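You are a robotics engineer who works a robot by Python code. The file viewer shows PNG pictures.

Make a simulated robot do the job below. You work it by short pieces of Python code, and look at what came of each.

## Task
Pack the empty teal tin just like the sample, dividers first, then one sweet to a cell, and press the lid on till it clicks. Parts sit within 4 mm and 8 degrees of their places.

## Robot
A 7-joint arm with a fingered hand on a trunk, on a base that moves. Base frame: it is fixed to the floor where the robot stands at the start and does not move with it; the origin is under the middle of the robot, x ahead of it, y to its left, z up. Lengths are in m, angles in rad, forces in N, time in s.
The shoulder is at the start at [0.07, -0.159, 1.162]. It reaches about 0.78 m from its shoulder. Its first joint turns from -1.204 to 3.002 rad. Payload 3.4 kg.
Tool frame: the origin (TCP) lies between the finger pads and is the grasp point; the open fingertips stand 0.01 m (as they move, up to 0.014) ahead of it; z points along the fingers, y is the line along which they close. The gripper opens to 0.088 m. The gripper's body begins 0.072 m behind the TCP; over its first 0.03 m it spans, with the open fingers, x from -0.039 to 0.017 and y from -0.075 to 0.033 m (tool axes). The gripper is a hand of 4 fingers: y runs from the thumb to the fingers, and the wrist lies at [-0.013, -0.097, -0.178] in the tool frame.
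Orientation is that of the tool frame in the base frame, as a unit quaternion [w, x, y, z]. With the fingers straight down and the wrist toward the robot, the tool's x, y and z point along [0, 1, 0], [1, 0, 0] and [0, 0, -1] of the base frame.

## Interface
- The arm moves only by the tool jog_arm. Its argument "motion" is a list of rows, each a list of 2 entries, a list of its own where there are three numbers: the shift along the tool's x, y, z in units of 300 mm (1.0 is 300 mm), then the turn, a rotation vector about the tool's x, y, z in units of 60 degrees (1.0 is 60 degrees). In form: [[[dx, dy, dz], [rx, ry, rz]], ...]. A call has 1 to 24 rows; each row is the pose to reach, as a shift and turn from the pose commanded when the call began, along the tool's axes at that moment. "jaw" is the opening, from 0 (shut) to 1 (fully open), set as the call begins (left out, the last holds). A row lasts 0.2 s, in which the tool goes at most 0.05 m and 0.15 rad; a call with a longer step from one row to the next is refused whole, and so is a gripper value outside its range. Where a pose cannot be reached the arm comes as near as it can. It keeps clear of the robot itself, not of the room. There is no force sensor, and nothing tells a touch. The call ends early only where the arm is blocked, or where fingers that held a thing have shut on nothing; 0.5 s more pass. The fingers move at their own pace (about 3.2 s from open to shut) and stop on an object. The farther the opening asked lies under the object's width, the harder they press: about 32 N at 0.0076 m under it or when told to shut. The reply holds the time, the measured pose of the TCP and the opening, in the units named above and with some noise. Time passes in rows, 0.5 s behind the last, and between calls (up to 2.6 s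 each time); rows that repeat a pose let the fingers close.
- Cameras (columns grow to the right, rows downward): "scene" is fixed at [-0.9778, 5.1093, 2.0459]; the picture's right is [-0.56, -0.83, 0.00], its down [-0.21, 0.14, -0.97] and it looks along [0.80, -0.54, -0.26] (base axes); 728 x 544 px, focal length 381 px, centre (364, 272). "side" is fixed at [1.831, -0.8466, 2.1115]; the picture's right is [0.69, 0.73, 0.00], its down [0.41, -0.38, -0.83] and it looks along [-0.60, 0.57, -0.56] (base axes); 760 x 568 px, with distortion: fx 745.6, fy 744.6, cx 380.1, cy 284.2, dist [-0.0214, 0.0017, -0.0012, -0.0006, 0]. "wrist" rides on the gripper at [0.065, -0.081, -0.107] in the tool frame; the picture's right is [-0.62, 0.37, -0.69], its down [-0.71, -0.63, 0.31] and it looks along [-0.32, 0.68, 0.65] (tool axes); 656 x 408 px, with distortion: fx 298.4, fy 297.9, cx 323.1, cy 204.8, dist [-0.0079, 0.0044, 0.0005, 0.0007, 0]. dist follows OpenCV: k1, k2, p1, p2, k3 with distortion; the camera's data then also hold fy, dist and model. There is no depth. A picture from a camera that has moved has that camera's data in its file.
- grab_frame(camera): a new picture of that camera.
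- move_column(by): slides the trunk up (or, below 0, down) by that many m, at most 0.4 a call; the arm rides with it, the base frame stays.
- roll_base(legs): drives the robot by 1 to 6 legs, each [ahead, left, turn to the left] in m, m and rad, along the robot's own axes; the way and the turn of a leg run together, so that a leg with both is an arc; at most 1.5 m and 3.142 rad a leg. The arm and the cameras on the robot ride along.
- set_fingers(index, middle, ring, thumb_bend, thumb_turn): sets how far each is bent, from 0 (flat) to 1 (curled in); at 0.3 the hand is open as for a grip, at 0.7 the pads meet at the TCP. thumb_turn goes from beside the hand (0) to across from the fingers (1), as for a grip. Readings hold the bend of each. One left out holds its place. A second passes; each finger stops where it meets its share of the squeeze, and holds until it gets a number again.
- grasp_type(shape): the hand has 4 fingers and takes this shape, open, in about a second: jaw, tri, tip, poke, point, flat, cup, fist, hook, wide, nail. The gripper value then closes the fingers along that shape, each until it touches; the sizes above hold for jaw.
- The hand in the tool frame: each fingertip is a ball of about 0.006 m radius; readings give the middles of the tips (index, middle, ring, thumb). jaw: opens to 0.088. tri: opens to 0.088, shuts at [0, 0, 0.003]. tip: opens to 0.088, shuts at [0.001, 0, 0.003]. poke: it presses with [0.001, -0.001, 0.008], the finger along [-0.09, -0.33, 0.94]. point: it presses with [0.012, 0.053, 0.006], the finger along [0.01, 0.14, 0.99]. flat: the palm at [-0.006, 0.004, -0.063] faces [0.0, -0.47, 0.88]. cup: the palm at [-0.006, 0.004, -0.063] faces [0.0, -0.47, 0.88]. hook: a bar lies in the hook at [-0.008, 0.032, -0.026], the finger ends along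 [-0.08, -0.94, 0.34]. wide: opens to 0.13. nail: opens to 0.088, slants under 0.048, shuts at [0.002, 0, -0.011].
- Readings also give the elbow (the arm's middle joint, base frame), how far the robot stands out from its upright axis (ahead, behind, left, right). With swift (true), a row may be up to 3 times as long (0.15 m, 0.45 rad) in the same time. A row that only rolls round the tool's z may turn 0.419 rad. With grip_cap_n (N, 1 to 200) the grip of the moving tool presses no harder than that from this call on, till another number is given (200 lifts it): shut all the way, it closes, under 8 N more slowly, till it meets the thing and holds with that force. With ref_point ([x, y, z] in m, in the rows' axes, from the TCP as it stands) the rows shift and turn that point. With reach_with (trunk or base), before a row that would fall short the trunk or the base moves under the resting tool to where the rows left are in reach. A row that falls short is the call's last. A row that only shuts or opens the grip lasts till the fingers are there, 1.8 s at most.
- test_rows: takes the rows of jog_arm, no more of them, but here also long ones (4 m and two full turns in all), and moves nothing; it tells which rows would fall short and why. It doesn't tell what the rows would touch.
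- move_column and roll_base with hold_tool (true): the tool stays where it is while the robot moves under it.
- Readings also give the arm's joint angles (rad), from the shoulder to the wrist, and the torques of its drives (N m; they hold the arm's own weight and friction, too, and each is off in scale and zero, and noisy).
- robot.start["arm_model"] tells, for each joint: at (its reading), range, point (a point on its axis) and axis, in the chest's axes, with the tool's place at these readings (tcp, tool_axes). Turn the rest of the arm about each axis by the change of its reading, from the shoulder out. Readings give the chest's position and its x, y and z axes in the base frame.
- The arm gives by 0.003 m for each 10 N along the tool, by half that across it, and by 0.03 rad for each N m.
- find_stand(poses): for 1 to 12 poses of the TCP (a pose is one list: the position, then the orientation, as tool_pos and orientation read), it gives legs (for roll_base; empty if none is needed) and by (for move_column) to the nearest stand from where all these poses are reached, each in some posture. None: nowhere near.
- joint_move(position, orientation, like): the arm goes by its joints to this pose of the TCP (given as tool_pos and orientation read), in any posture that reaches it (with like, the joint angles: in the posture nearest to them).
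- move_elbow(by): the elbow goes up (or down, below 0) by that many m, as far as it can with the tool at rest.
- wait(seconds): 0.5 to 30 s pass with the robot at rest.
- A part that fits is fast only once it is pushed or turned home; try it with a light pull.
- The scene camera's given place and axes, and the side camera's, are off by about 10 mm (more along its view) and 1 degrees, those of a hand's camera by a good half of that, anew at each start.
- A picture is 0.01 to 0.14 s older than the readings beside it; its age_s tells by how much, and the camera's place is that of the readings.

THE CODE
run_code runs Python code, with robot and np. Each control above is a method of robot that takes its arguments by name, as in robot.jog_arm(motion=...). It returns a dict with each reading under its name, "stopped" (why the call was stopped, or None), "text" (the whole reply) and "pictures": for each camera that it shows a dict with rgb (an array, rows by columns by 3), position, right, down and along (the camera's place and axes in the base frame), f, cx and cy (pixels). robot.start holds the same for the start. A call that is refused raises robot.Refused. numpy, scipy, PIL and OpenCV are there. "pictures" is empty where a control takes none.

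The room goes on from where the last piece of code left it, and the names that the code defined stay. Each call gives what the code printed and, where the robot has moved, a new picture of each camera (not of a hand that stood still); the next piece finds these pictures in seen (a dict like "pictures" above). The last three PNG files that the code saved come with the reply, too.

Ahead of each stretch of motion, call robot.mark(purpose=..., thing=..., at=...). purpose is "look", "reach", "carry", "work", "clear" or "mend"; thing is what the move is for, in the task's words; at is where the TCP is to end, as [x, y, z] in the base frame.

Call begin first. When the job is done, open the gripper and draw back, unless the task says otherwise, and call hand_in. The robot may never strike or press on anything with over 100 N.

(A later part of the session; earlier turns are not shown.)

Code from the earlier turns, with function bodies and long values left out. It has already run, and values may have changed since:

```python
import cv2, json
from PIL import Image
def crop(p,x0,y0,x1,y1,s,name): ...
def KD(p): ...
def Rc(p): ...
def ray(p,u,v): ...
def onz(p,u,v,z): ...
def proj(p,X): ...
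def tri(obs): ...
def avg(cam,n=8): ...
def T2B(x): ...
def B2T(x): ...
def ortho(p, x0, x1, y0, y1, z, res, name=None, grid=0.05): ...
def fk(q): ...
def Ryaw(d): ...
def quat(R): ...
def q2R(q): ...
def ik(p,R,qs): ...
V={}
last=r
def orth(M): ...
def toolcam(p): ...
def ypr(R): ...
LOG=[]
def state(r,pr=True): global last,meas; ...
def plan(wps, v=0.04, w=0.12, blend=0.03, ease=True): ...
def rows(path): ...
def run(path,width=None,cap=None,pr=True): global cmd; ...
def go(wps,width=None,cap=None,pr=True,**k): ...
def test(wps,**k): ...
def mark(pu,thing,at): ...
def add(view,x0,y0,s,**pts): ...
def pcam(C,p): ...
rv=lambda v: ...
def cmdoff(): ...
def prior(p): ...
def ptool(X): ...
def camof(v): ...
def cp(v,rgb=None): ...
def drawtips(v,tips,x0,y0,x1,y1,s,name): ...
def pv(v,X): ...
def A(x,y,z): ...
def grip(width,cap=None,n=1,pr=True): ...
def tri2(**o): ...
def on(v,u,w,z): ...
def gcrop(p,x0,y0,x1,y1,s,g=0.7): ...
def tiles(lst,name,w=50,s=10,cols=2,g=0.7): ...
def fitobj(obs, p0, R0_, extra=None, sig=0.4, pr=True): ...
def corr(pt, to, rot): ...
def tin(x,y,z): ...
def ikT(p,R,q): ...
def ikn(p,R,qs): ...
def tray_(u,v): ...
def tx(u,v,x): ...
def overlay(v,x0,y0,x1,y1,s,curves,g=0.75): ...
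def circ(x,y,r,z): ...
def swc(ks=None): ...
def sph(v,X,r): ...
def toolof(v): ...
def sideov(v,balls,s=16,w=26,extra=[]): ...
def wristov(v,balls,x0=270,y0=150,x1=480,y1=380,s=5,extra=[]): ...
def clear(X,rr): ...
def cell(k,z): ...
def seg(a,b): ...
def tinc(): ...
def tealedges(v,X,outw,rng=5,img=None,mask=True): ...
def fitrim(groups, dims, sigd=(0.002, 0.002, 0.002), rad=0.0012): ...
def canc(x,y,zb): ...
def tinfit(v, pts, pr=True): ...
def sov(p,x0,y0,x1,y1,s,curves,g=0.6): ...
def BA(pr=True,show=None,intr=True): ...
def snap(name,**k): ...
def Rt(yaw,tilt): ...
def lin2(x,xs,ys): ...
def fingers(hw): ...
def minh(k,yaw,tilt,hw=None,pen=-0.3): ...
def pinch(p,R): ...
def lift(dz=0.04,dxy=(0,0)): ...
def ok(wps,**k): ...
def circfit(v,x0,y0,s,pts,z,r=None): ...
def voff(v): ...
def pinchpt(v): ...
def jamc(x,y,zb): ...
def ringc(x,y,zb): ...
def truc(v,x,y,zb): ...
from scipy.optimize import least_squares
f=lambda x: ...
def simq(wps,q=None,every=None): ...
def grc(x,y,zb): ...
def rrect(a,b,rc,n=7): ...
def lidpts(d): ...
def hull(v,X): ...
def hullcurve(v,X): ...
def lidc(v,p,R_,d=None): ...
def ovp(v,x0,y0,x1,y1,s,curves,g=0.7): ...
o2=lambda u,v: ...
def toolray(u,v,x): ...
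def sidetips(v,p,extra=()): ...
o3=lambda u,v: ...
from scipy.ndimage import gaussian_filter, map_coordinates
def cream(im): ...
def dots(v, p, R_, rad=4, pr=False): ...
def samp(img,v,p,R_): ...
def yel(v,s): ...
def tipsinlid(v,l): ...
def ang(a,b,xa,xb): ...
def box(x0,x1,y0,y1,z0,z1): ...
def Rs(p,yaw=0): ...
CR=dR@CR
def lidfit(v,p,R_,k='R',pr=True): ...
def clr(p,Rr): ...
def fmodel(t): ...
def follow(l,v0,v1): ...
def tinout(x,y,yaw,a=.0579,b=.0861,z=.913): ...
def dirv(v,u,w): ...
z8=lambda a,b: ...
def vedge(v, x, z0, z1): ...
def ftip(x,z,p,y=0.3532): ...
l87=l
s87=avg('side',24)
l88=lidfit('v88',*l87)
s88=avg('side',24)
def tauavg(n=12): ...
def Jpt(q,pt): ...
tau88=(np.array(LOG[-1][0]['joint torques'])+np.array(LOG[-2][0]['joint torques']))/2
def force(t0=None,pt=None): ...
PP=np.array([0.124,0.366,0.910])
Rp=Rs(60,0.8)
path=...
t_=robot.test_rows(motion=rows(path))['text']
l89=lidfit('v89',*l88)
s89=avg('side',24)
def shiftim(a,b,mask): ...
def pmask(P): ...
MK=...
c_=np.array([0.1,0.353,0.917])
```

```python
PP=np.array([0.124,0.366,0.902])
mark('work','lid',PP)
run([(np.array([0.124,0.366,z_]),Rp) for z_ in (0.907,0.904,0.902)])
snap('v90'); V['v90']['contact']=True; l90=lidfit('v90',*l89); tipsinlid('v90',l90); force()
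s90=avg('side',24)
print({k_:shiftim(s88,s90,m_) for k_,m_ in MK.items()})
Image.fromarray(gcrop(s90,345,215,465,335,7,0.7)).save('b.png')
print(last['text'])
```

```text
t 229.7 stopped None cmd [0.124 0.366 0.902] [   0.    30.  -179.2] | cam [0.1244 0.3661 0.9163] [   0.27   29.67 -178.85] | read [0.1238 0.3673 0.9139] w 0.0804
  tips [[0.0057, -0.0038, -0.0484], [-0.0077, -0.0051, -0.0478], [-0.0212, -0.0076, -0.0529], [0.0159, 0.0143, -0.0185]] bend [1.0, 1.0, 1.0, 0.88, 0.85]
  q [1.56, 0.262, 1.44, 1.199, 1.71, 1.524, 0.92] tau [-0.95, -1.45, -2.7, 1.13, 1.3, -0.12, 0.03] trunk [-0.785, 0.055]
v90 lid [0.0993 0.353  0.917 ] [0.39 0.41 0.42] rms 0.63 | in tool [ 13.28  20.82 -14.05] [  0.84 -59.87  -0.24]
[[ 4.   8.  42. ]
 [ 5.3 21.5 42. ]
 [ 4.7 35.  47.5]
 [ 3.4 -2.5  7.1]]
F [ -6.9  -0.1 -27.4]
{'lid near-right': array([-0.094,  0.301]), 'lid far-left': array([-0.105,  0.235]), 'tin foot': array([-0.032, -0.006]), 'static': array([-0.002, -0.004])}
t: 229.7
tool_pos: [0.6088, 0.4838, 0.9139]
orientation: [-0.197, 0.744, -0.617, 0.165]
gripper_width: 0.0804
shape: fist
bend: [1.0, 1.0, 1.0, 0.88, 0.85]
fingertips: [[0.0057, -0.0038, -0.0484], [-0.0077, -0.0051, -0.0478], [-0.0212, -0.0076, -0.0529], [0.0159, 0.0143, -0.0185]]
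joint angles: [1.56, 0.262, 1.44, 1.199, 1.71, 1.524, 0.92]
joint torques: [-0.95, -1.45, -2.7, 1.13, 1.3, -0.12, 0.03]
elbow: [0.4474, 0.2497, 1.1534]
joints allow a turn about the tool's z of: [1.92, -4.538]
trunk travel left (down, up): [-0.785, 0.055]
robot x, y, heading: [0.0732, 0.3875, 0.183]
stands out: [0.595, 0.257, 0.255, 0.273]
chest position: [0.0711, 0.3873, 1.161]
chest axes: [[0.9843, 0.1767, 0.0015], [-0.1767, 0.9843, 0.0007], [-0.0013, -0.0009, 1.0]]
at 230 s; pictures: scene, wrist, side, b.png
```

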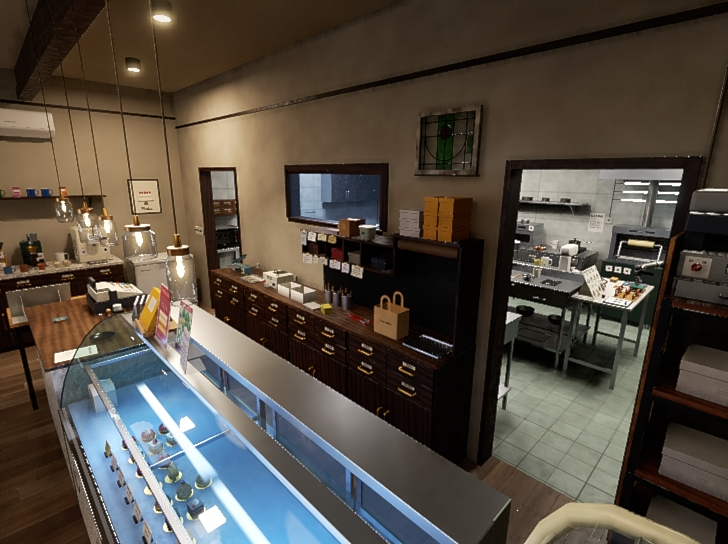

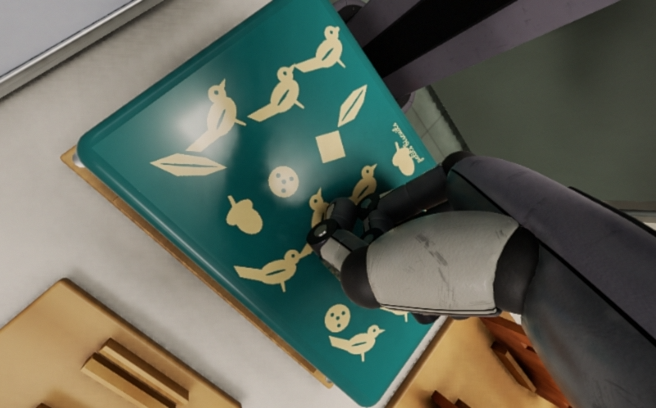

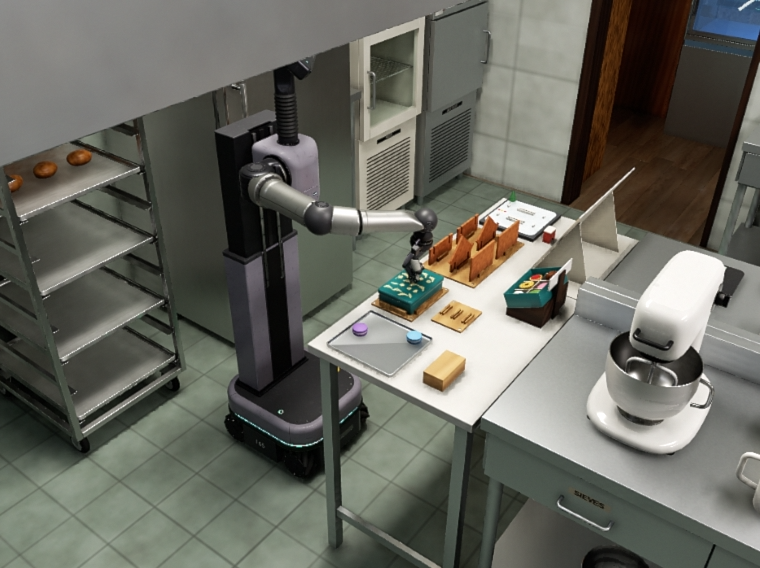

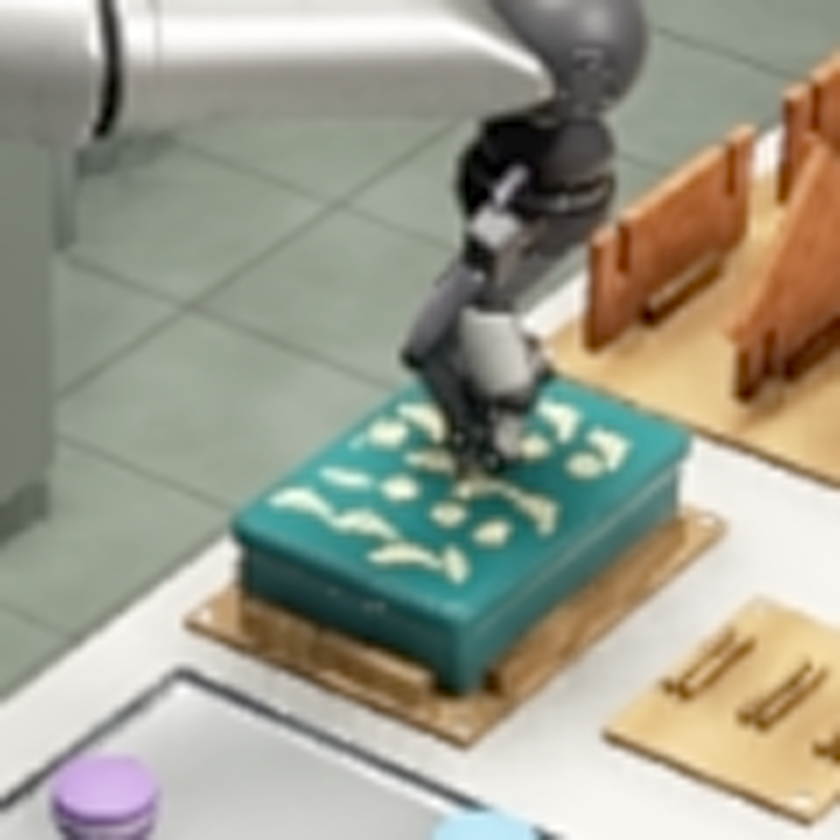

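```python
PP=np.array([0.124,0.366,0.896])
mark('work','lid',PP)
run([(np.array([0.124,0.366,z_]),Rp) for z_ in (0.899,0.896)])
snap('v91'); V['v91']['contact']=True; l91=lidfit('v91',*l90); tipsinlid('v91',l91); force()
s91=avg('side',24)
print({k_:shiftim(s88,s91,m_) for k_,m_ in MK.items()})
print({k_:shiftim(s90,s91,m_) for k_,m_ in MK.items()})
```

```text
t 230.4 stopped None cmd [0.124 0.366 0.896] [   0.    30.  -179.2] | cam [0.1232 0.3672 0.9163] [   0.46   29.48 -178.73] | read [0.1238 0.3677 0.9139] w 0.0804
  tips [[0.0057, -0.0038, -0.0484], [-0.0077, -0.0051, -0.0478], [-0.0212, -0.0076, -0.0529], [0.0159, 0.0143, -0.0185]] bend [1.0, 1.0, 1.0, 0.86, 0.84]
  q [1.559, 0.251, 1.44, 1.182, 1.712, 1.529, 0.913] tau [-7.95, -2.56, -6.0, 2.31, 1.95, -0.53, 0.04] trunk [-0.785, 0.055]
v91 lid [0.0983 0.3536 0.9169] [0.33 0.37 0.41] rms 0.63 | in tool [ 13.4   21.22 -14.03] [  0.93 -60.08  -0.18]
[[ 4.5  8.2 42.2]
 [ 5.7 21.7 42.1]
 [ 5.2 35.2 47.7]
 [ 3.8 -2.4  7.4]]
F [ -9.9   1.3 -41.2]
{'lid near-right': array([-0.134,  0.295]), 'lid far-left': array([-0.148,  0.223]), 'tin foot': array([-0.017, -0.019]), 'static': array([-0.001, -0.002])}
{'lid near-right': array([-0.038, -0.004]), 'lid far-left': array([-0.044, -0.011]), 'tin foot': array([ 0.016, -0.012]), 'static': array([0.001, 0.001])}
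at 230 s; pictures: scene, wrist, side
```

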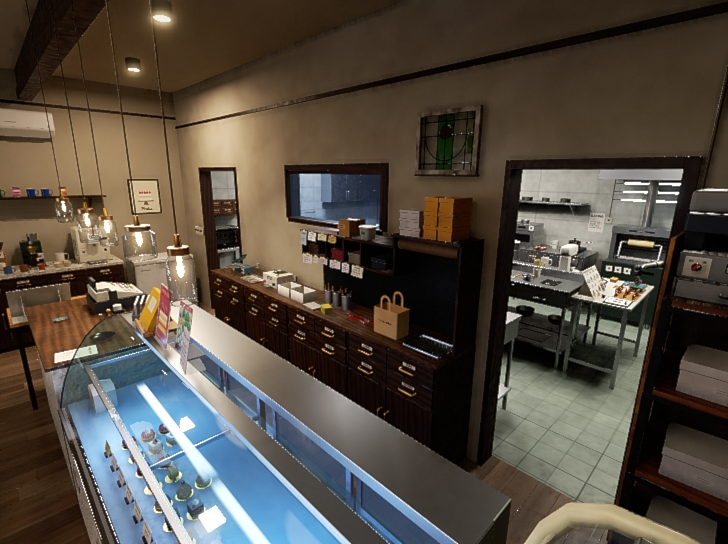

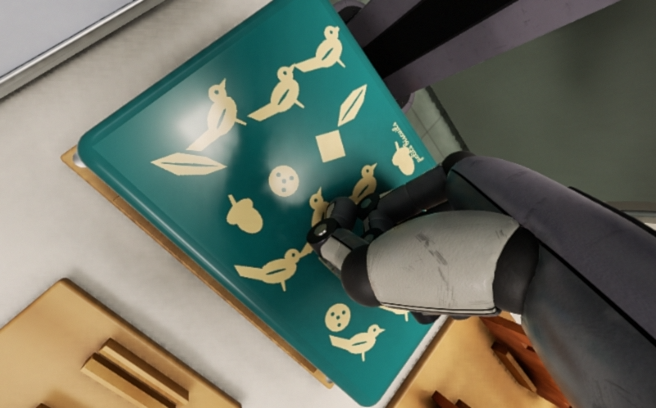

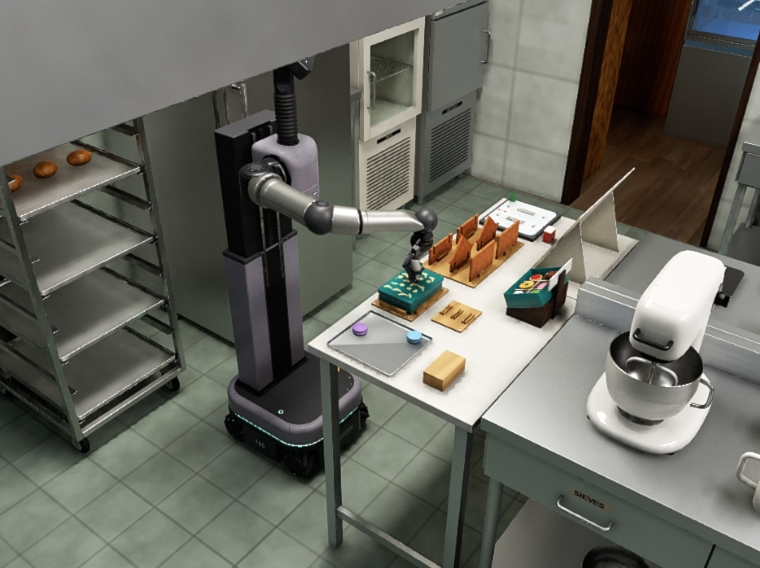

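```python
tipsinlid('v87',l87)
CP=np.array([0.025,0.350,0.948])
wps=[([0.124,0.366,0.944],Rs(60,0.8)),(CP,Rs(15,0.8))]
ok(wps,blend=0.02,v=0.025)
mark('reach','lid',CP)
go(wps,blend=0.02,v=0.025)
state(robot.grasp_type(shape='jaw'))
snap('v92'); l92=lidfit('v92',*l91); tipsinlid('v92',l92)
s92=avg('side',24)
print({k_:shiftim(s88,s92,m_) for k_,m_ in MK.items()})
Image.fromarray(gcrop(s92,345,215,465,335,7,0.7)).save('b.png')
Image.fromarray(ovp('v92',0,0,656,408,2,lidc('v92',*l92),g=0.6)).save('c.png')
```

```text
[[ -68.1   -6.5   -9.5]
 [ -68.4    7.7  -10.3]
 [-111.7   21.    25.1]
 [ -60.1   -0.3   27.5]]
t 233.0 stopped None cmd [0.025 0.35  0.948] [   0.    75.  -179.2] | cam [0.0224 0.349  0.9504] [  -0.33   75.09 -179.6 ] | read [0.0229 0.349  0.9485] w 0.0804
  tips [[0.0057, -0.0038, -0.0484], [-0.0077, -0.0051, -0.0478], [-0.0212, -0.0076, -0.0529], [0.0155, 0.0152, -0.0157]] bend [1.0, 1.0, 1.0, 0.85, 0.85]
  q [1.658, 0.557, 1.21, 2.306, 0.754, 1.461, 1.892] tau [8.78, 0.32, 4.63, 0.27, -0.42, 0.23, 0.04] trunk [-0.785, 0.055]
t 233.9 stopped None cmd [0.025 0.35  0.948] [   0.    75.  -179.2] | cam [0.0222 0.3488 0.9499] [  -0.14   75.05 -179.43] | read [0.0228 0.3487 0.948 ] w 0.0789
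  tips [[0.0043, 0.045, 0.0038], [-0.0084, 0.0427, 0.0044], [-0.0235, 0.042, 0.0021], [0.0017, -0.0472, 0.0018]] bend [0.34, 0.37, 0.37, 0.32, 0.97]
  q [1.656, 0.557, 1.208, 2.306, 0.752, 1.461, 1.892] tau [8.76, -0.17, 4.87, 0.35, -0.4, 0.18, 0.01] trunk [-0.785, 0.055]
v92 lid [0.0989 0.3528 0.9164] [0.04 0.29 0.5 ] rms 0.34 | in tool [-2.86 11.26 80.73] [  0.01 -14.62  -0.14]
[[-82.9  -7.4 -13.2]
 [-81.8   5.3 -11.2]
 [-83.9  20.4  -9.9]
 [-61.6  -4.7  76.5]]
{'lid near-right': array([-0.199,  0.219]), 'lid far-left': array([-0.203,  0.205]), 'tin foot': array([-0.04 , -0.028]), 'static': array([-0.005, -0.008])}
at 234 s; pictures: scene, wrist, side, b.png, c.png
```

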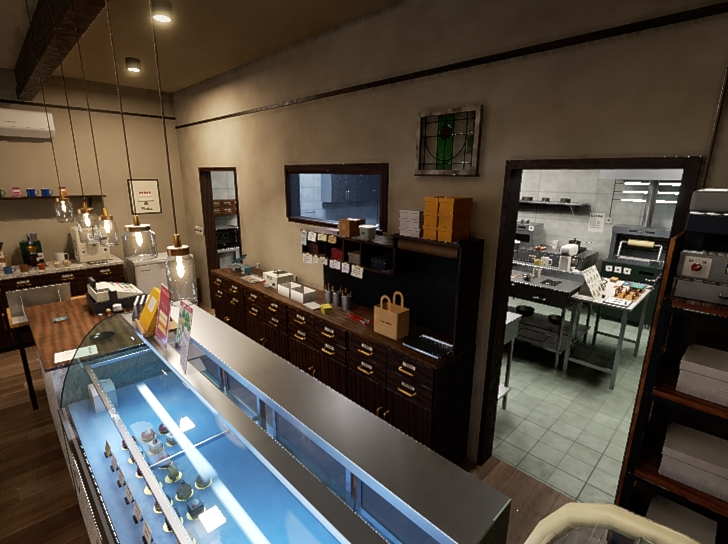

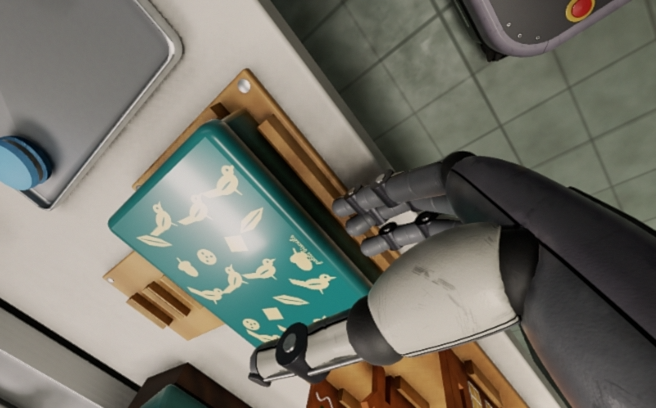

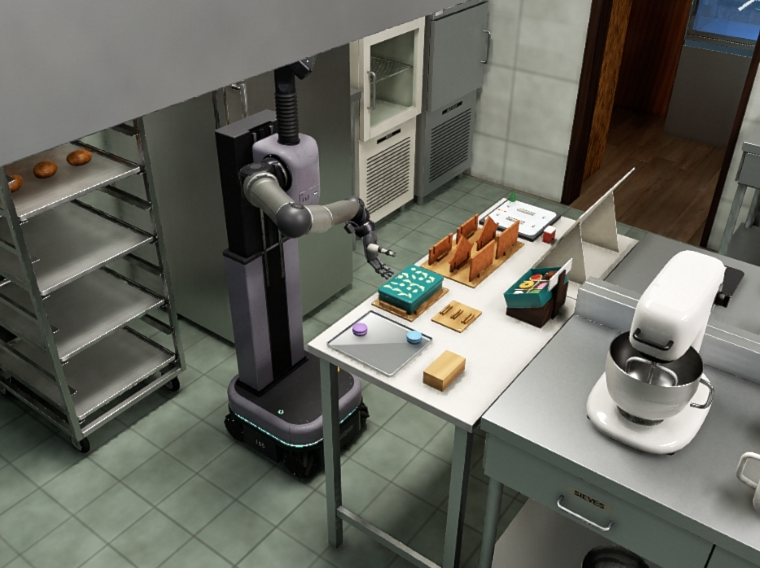

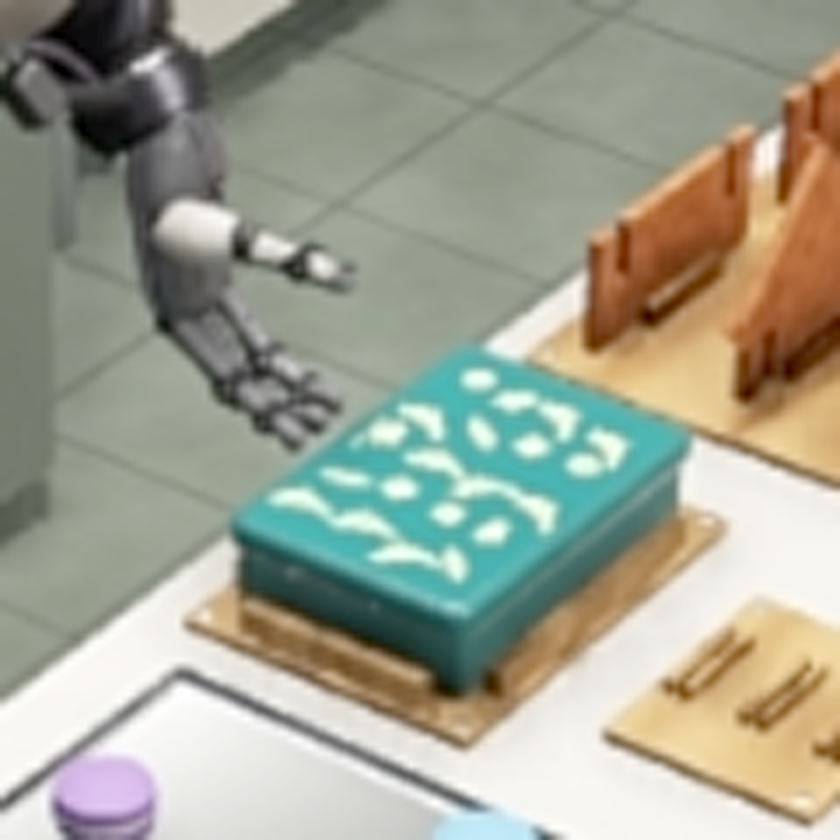

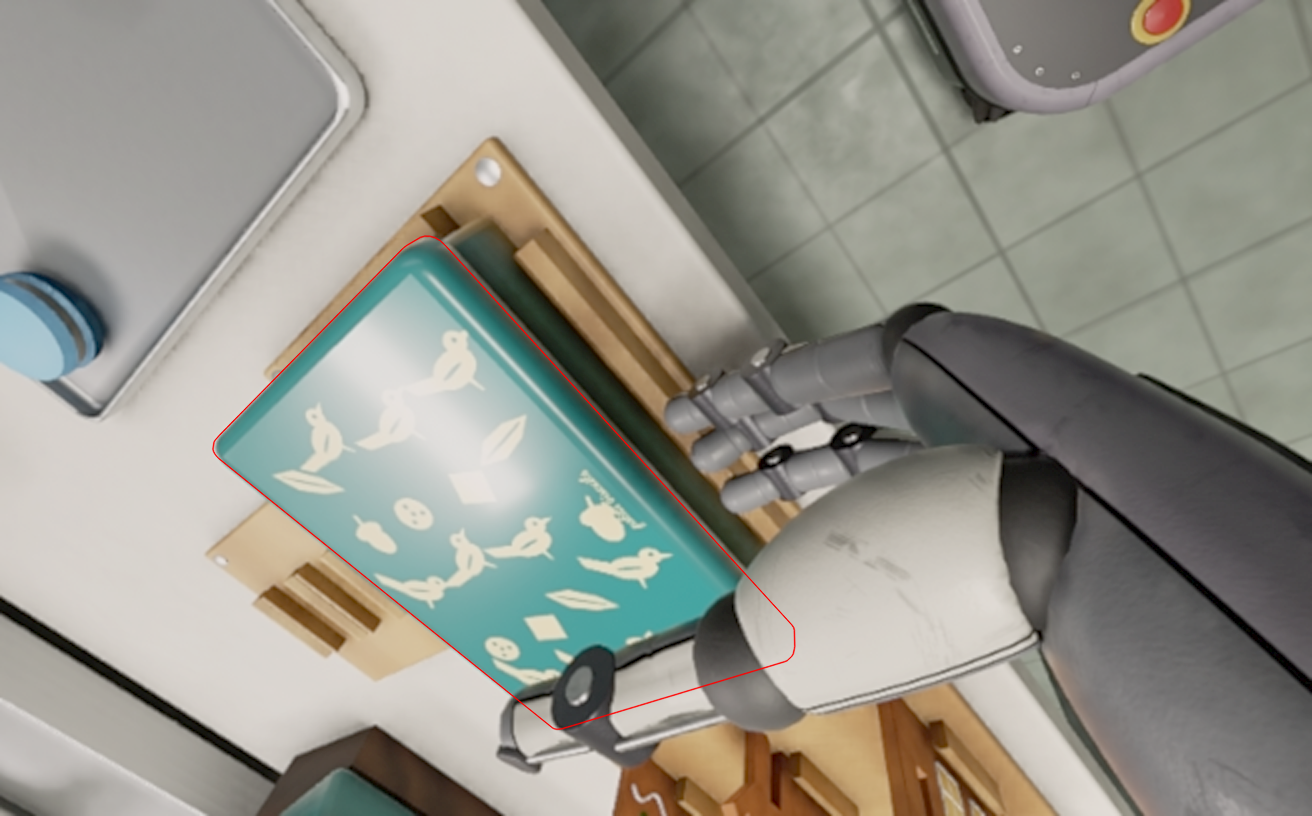

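```python
snap('v93'); l93=lidfit('v93',*l92); print(V['v93']['r'].get('fingertips'),V['v93']['r'].get('t')); tipsinlid('v93',l93); print(voff('v93'))
Image.fromarray(gcrop(V['v93'],180,50,420,270,4,0.55)).save('c.png')
```

```text
v93 lid [0.0989 0.3528 0.9164] [0.04 0.29 0.5 ] rms 0.34 | in tool [-2.86 11.25 80.71] [  0.01 -14.62  -0.14]
[[0.0043, 0.045, 0.0038], [-0.0084, 0.0427, 0.0044], [-0.0235, 0.042, 0.0021], [0.0017, -0.0472, 0.0018]] 233.9
[[-82.9  -7.4 -13.2]
 [-81.8   5.3 -11.2]
 [-83.9  20.4  -9.9]
 [-61.6  -4.7  76.5]]
[-0.0012 -0.0009  0.    ]
at 234 s; pictures: c.png
```

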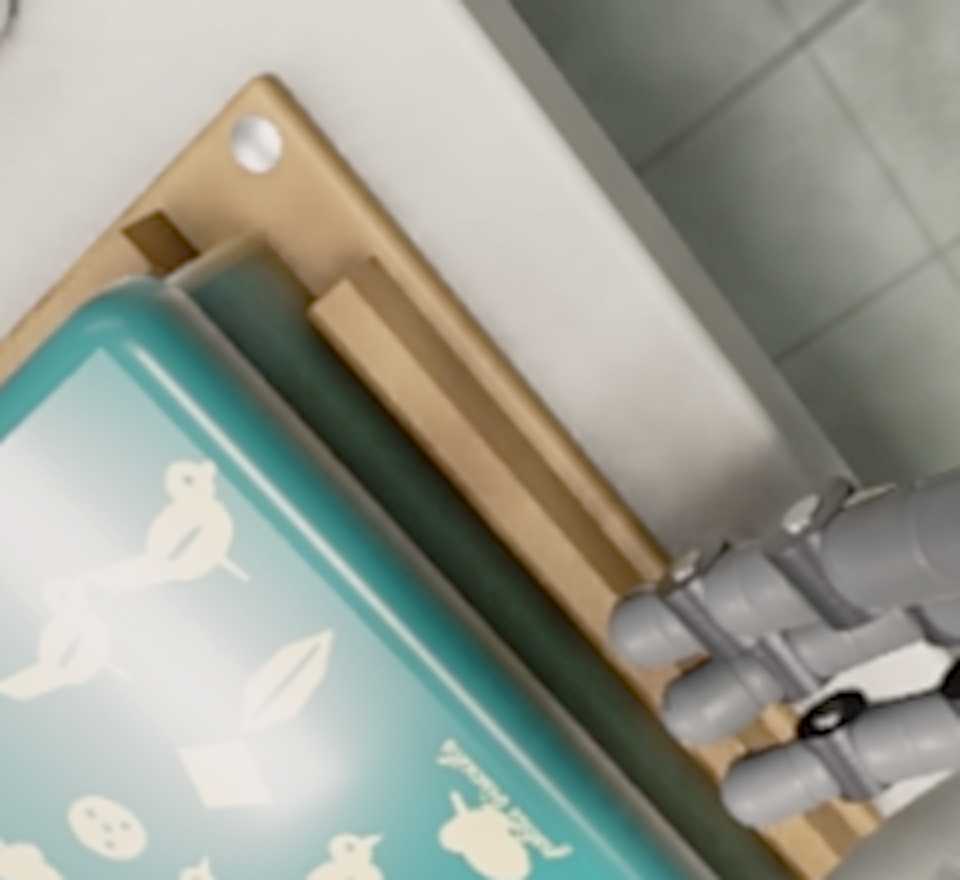

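```python
CP2=CP+[0.0183,0,-0.003]
mark('reach','lid',CP2)
Rq=Rs(15,0.8)
run([(CP+[0.006,0,-0.002],Rq),(CP+[0.012,0,-0.003],Rq),(CP+[0.016,0,-0.003],Rq),(CP2,Rq)],width=0.088)
snap('v94'); l94=lidfit('v94',*l93); tipsinlid('v94',l94)
s94=avg('side',24); tau94=np.array(last['joint torques'])
print({k_:shiftim(s92,s94,m_) for k_,m_ in MK.items()})
Image.fromarray(gcrop(V['v94'],180,50,420,270,4,0.55)).save('c.png')
```

```text
t 235.2 stopped None cmd [0.0433 0.35   0.945 ] [   0.    75.  -179.2] | cam [0.0437 0.3504 0.945 ] [   0.18   75.1  -179.19] | read [0.0438 0.352  0.9444] w 0.0822
  tips [[0.0041, 0.0482, 0.003], [-0.0085, 0.0489, 0.0033], [-0.0231, 0.0496, -0.0008], [0.0007, -0.0501, 0.0007]] bend [0.31, 0.3, 0.3, 0.34, 0.97]
  q [1.655, 0.552, 1.206, 2.234, 0.756, 1.412, 1.847] tau [9.21, -0.04, 4.9, -0.15, -0.4, 0.08, -0.03] trunk [-0.785, 0.055]
v94 lid [0.0993 0.3522 0.9164] [-0.03  0.21  0.4 ] rms 0.36 | in tool [-1.28 12.72 61.01] [ -0.01 -14.68  -0.2 ]
[[-65.1  -5.6 -19.6]
 [-65.    7.  -20.4]
 [-69.2  21.6 -20. ]
 [-42.4  -2.2  76. ]]
{'lid near-right': array([-0.002, -0.003]), 'lid far-left': array([0.001, 0.001]), 'tin foot': array([-0.005, -0.004]), 'static': array([-0.001, -0.001])}
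at 235 s; pictures: scene, wrist, side, c.png
```

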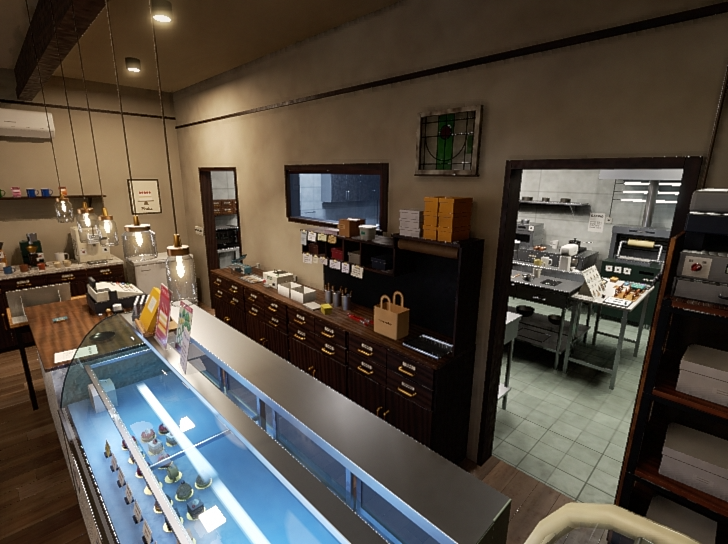

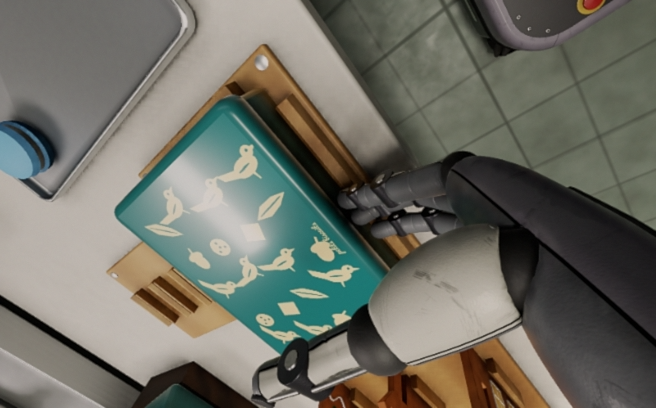

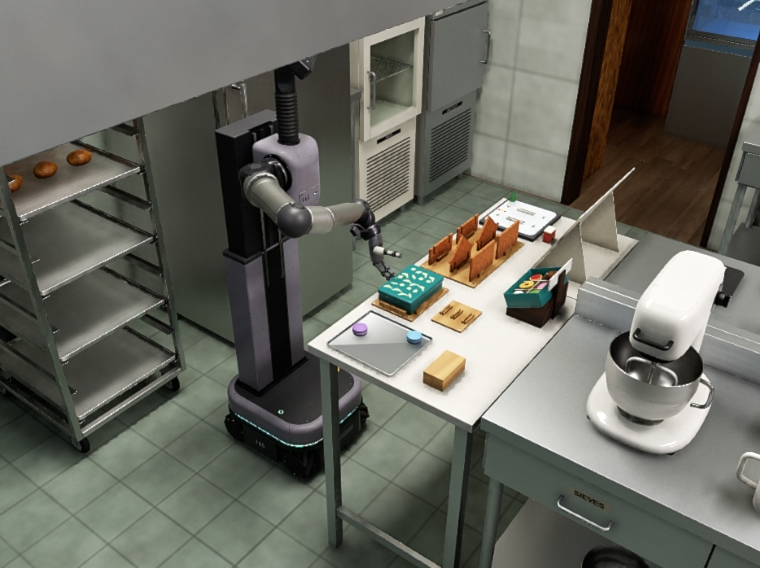

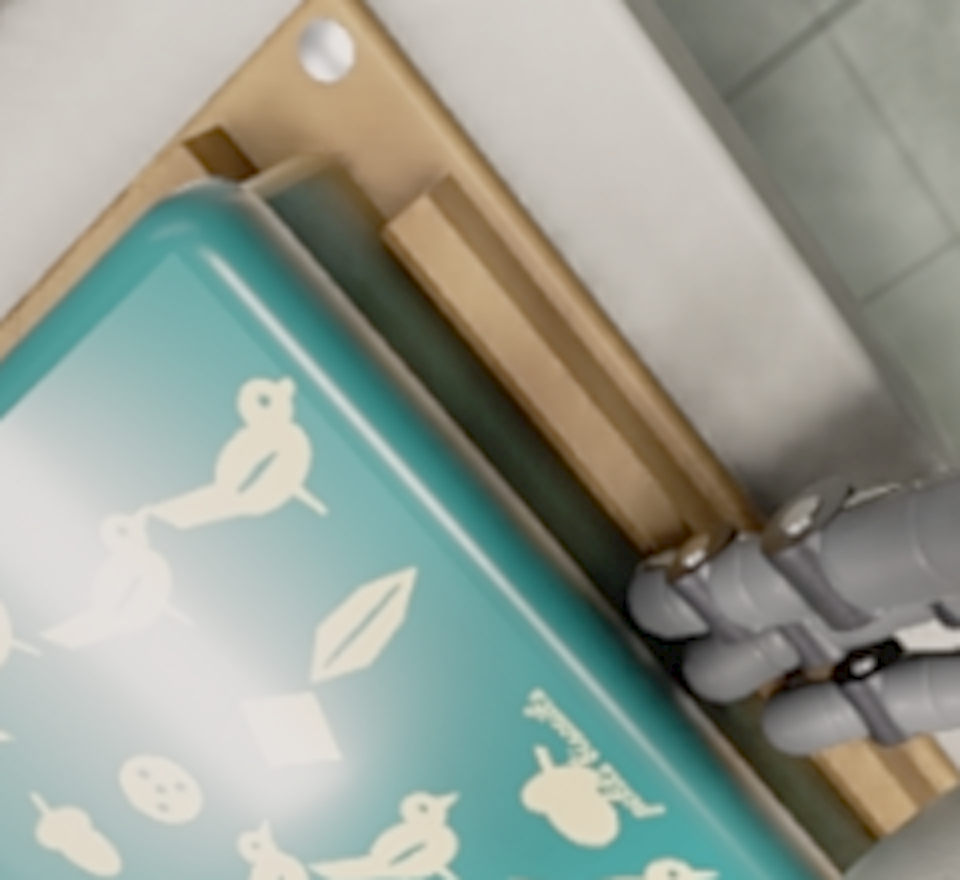

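```python
CP3=CP2+[0.0008,0,0.0055]
mark('work','lid',CP3)
run([(CP2+(CP3-CP2)*f_,Rq) for f_ in (0.3,0.55,0.8,1.0)])
snap('v95'); l95=lidfit('v95',*l94); tipsinlid('v95',l95); force(tau94,np.array(last['fingertips'][1]))
s95=avg('side',24)
MK['tin near wall edge']=pmask([(225,565),(262,565),(262,605),(225,605)])
print({k_:shiftim(s94,s95,m_) for k_,m_ in MK.items()})
Image.fromarray(gcrop(V['v95'],180,50,420,270,4,0.55)).save('c.png')
```

```text
t 236.5 stopped None cmd [0.0441 0.35   0.9505] [   0.    75.  -179.2] | cam [0.0429 0.3495 0.9525] [   0.08   75.   -179.36] | read [0.0429 0.351  0.95  ] w 0.0831
  tips [[0.0055, 0.0498, 0.0013], [-0.0096, 0.0508, 0.003], [-0.0231, 0.0496, -0.0008], [0.0007, -0.0501, 0.0007]] bend [0.3, 0.29, 0.3, 0.34, 0.97]
  q [1.667, 0.559, 1.216, 2.243, 0.775, 1.415, 1.84] tau [10.14, 0.44, 5.52, -0.29, -0.62, 0.23, -0.03] trunk [-0.785, 0.055]
v95 lid [0.0996 0.3525 0.9166] [-0.01  0.2   0.43] rms 0.39 | in tool [-2.11 18.27 62.83] [ -0.01 -14.73  -0.14]
[[-67.5  -7.8 -14.9]
 [-66.2   7.3 -16.2]
 [-69.6  20.8 -14.1]
 [-42.7  -3.   81.9]]
F [-0.  -0.9  2.5]
{'lid near-right': array([0.106, 0.054]), 'lid far-left': array([0.086, 0.034]), 'tin foot': array([-0.004,  0.038]), 'static': array([0.001, 0.001]), 'tin near wall edge': array([-0.086, -0.055])}
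at 237 s; pictures: scene, wrist, side, c.png
```

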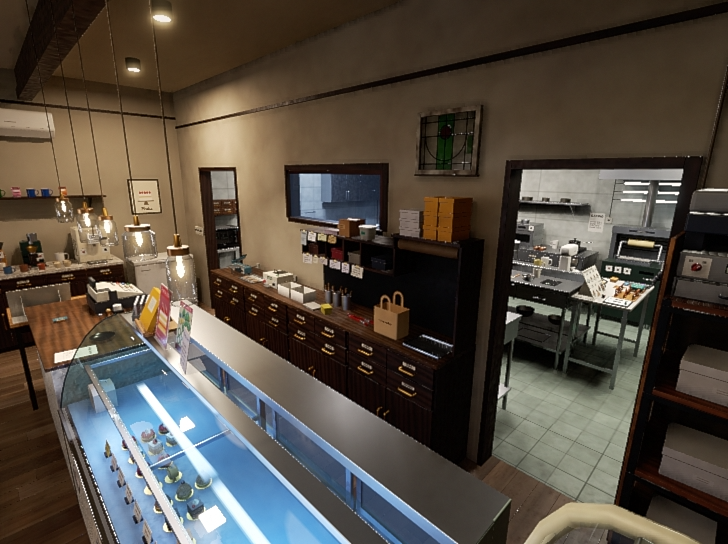

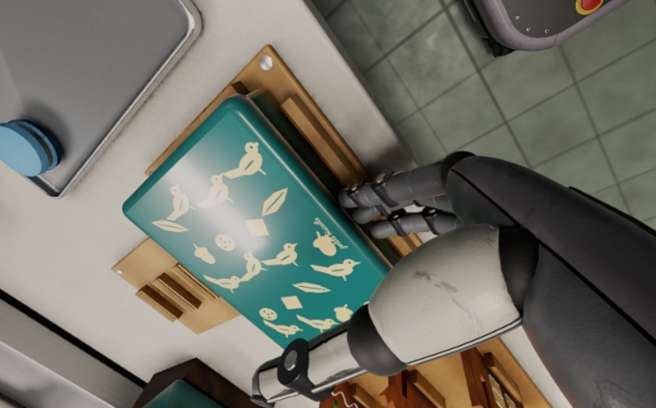

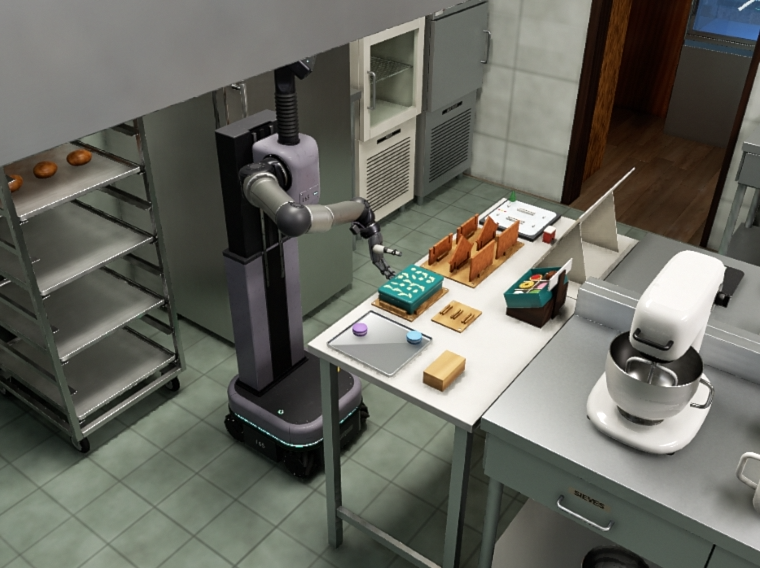

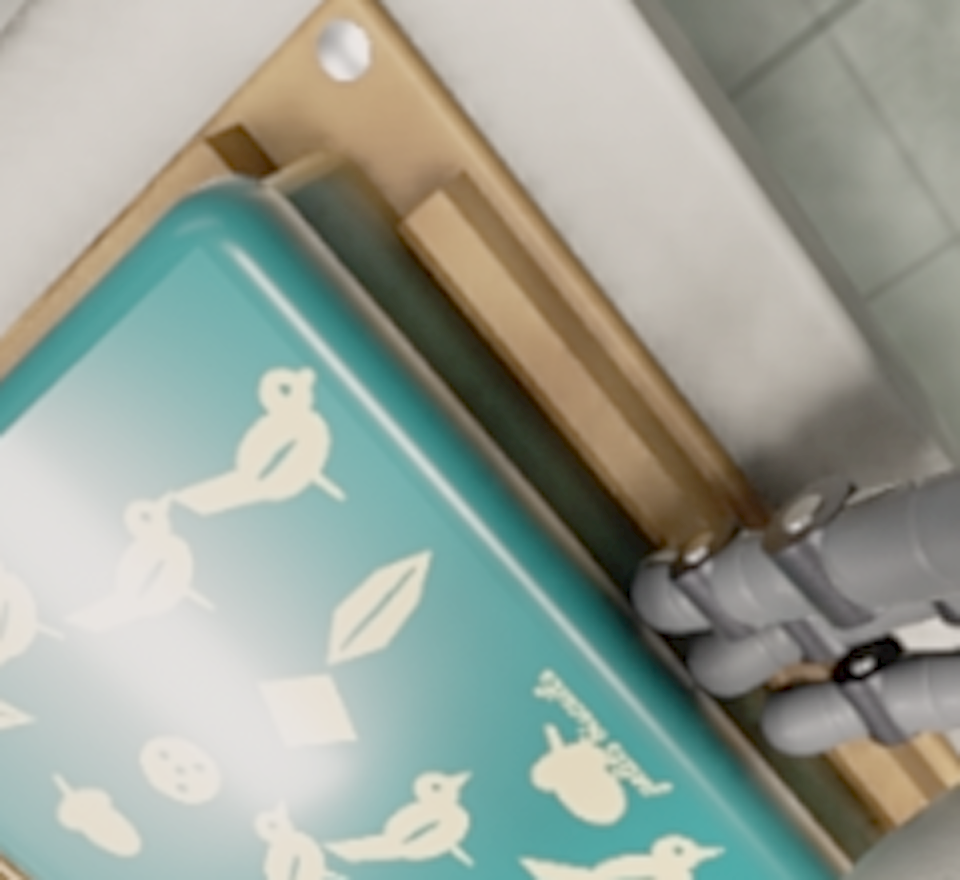

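```python
CP4=CP3+[0.0015,0,0.0025]
mark('work','lid',CP4)
run([(CP3+(CP4-CP3)*f_,Rq) for f_ in (0.5,1.0)])
snap('v96'); l96=lidfit('v96',*l95); tipsinlid('v96',l96); force(tau94,np.array(last['fingertips'][1]))
s96=avg('side',24)
print({k_:shiftim(s94,s96,m_) for k_,m_ in MK.items()})
Image.fromarray(gcrop(V['v96'],180,50,420,270,4,0.55)).save('c.png')
```

```text
t 237.4 stopped None cmd [0.0456 0.35   0.953 ] [   0.    75.  -179.2] | cam [0.0443 0.3519 0.9551] [   0.05   74.98 -179.31] | read [0.045  0.3509 0.9531] w 0.0802
  tips [[0.0055, 0.0498, 0.0013], [-0.0096, 0.0508, 0.003], [-0.0231, 0.0496, -0.0008], [0.0007, -0.0501, 0.0007]] bend [0.31, 0.3, 0.3, 0.34, 0.97]
  q [1.672, 0.557, 1.223, 2.236, 0.787, 1.414, 1.833] tau [10.68, -0.6, 6.03, -0.6, -0.81, 0.15, -0.05] trunk [-0.785, 0.055]
v96 lid [0.1005 0.3526 0.918 ] [-0.    1.88  0.45] rms 0.34 | in tool [-1.59 19.6  62.45] [  0.04 -13.15  -0.19]
[[-66.4  -7.3 -15.5]
 [-65.    7.8 -16.9]
 [-68.5  21.3 -14.8]
 [-44.3  -2.4  81.9]]
F [1.3 1.3 2.4]
{'lid near-right': array([ 1.486, -1.014]), 'lid far-left': array([ 1.281, -0.017]), 'tin foot': array([ 0.01 , -0.112]), 'static': array([0.   , 0.001]), 'tin near wall edge': array([-0.023, -0.534])}
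at 242 s; pictures: scene, wrist, side, c.png
```

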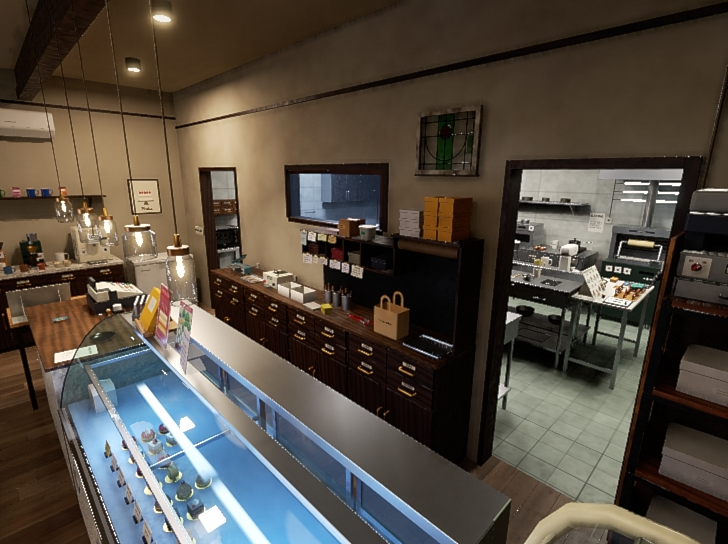

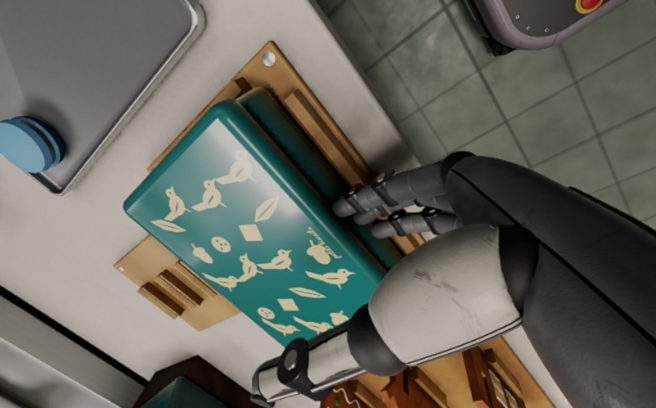

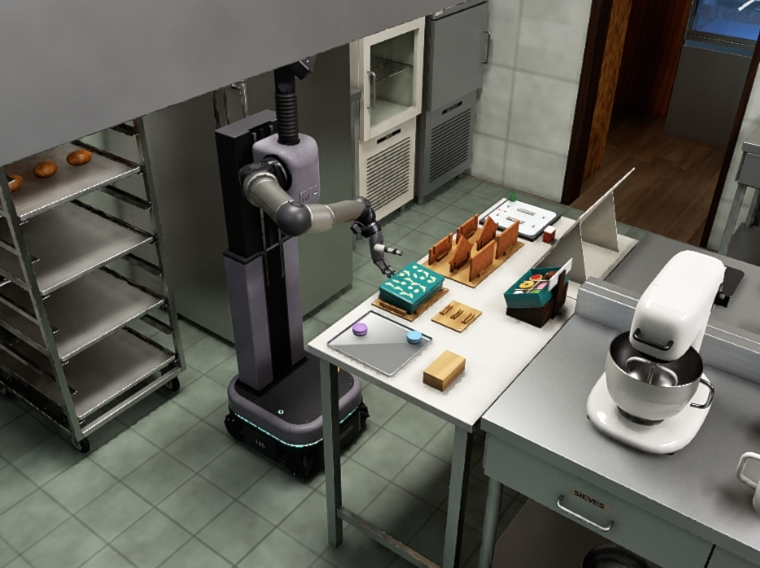

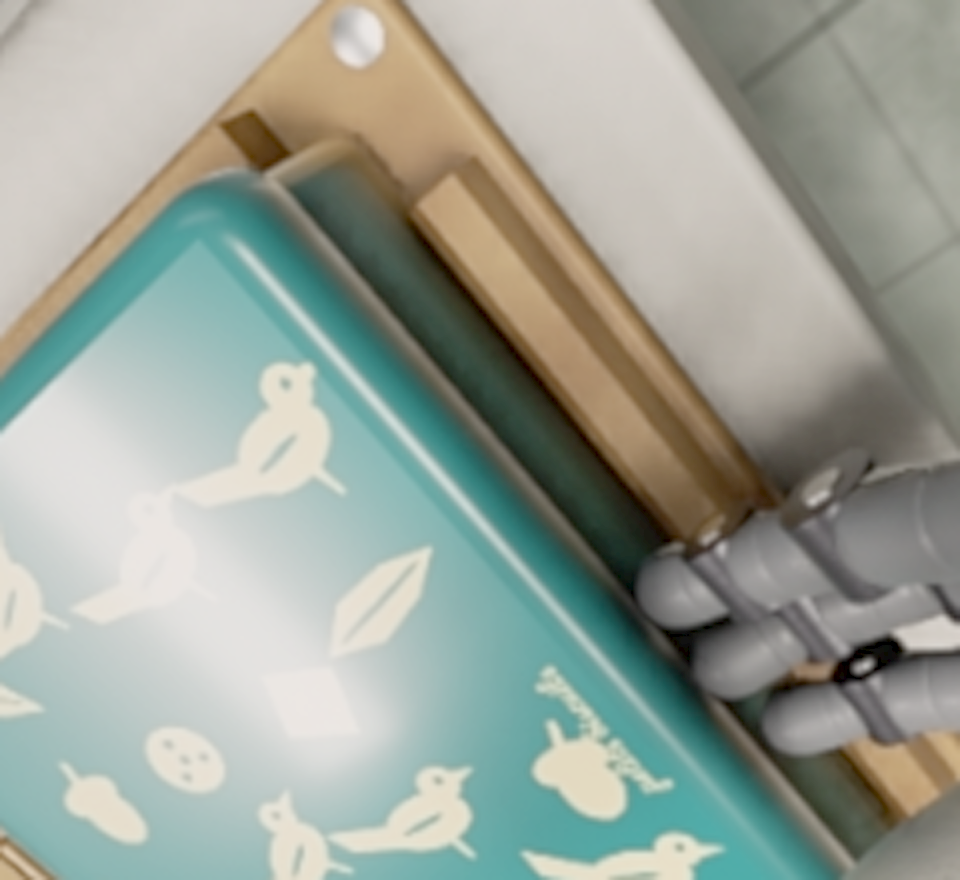

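```python
r_=robot.grab_frame(camera='wrist'); print({k:v for k,v in r_.items() if k!='pictures'})
snap('v97'); l97=lidfit('v97',l96[0]+[0.003,0,0.003],rv([0,np.radians(3),0])@l96[1])
s97=avg('side',12)
Image.fromarray(gcrop(s97,345,215,465,335,7,0.7)).save('b.png')
Image.fromarray(gcrop(V['v97'],180,50,420,270,4,0.55)).save('c.png')
Image.fromarray(ovp('v97',0,0,656,408,2,lidc('v97',*l97),g=0.6)).save('a.png')
```

```text
{'stopped': None, 'text': 'taken', 'taken': ''}
v97 lid [0.1037 0.3525 0.9224] [-0.07  6.61  0.48] rms 0.47 | in tool [-1.33 14.49 64.4 ] [-0.04 -8.41 -0.17]
at 248 s; pictures: b.png, c.png, a.png
```

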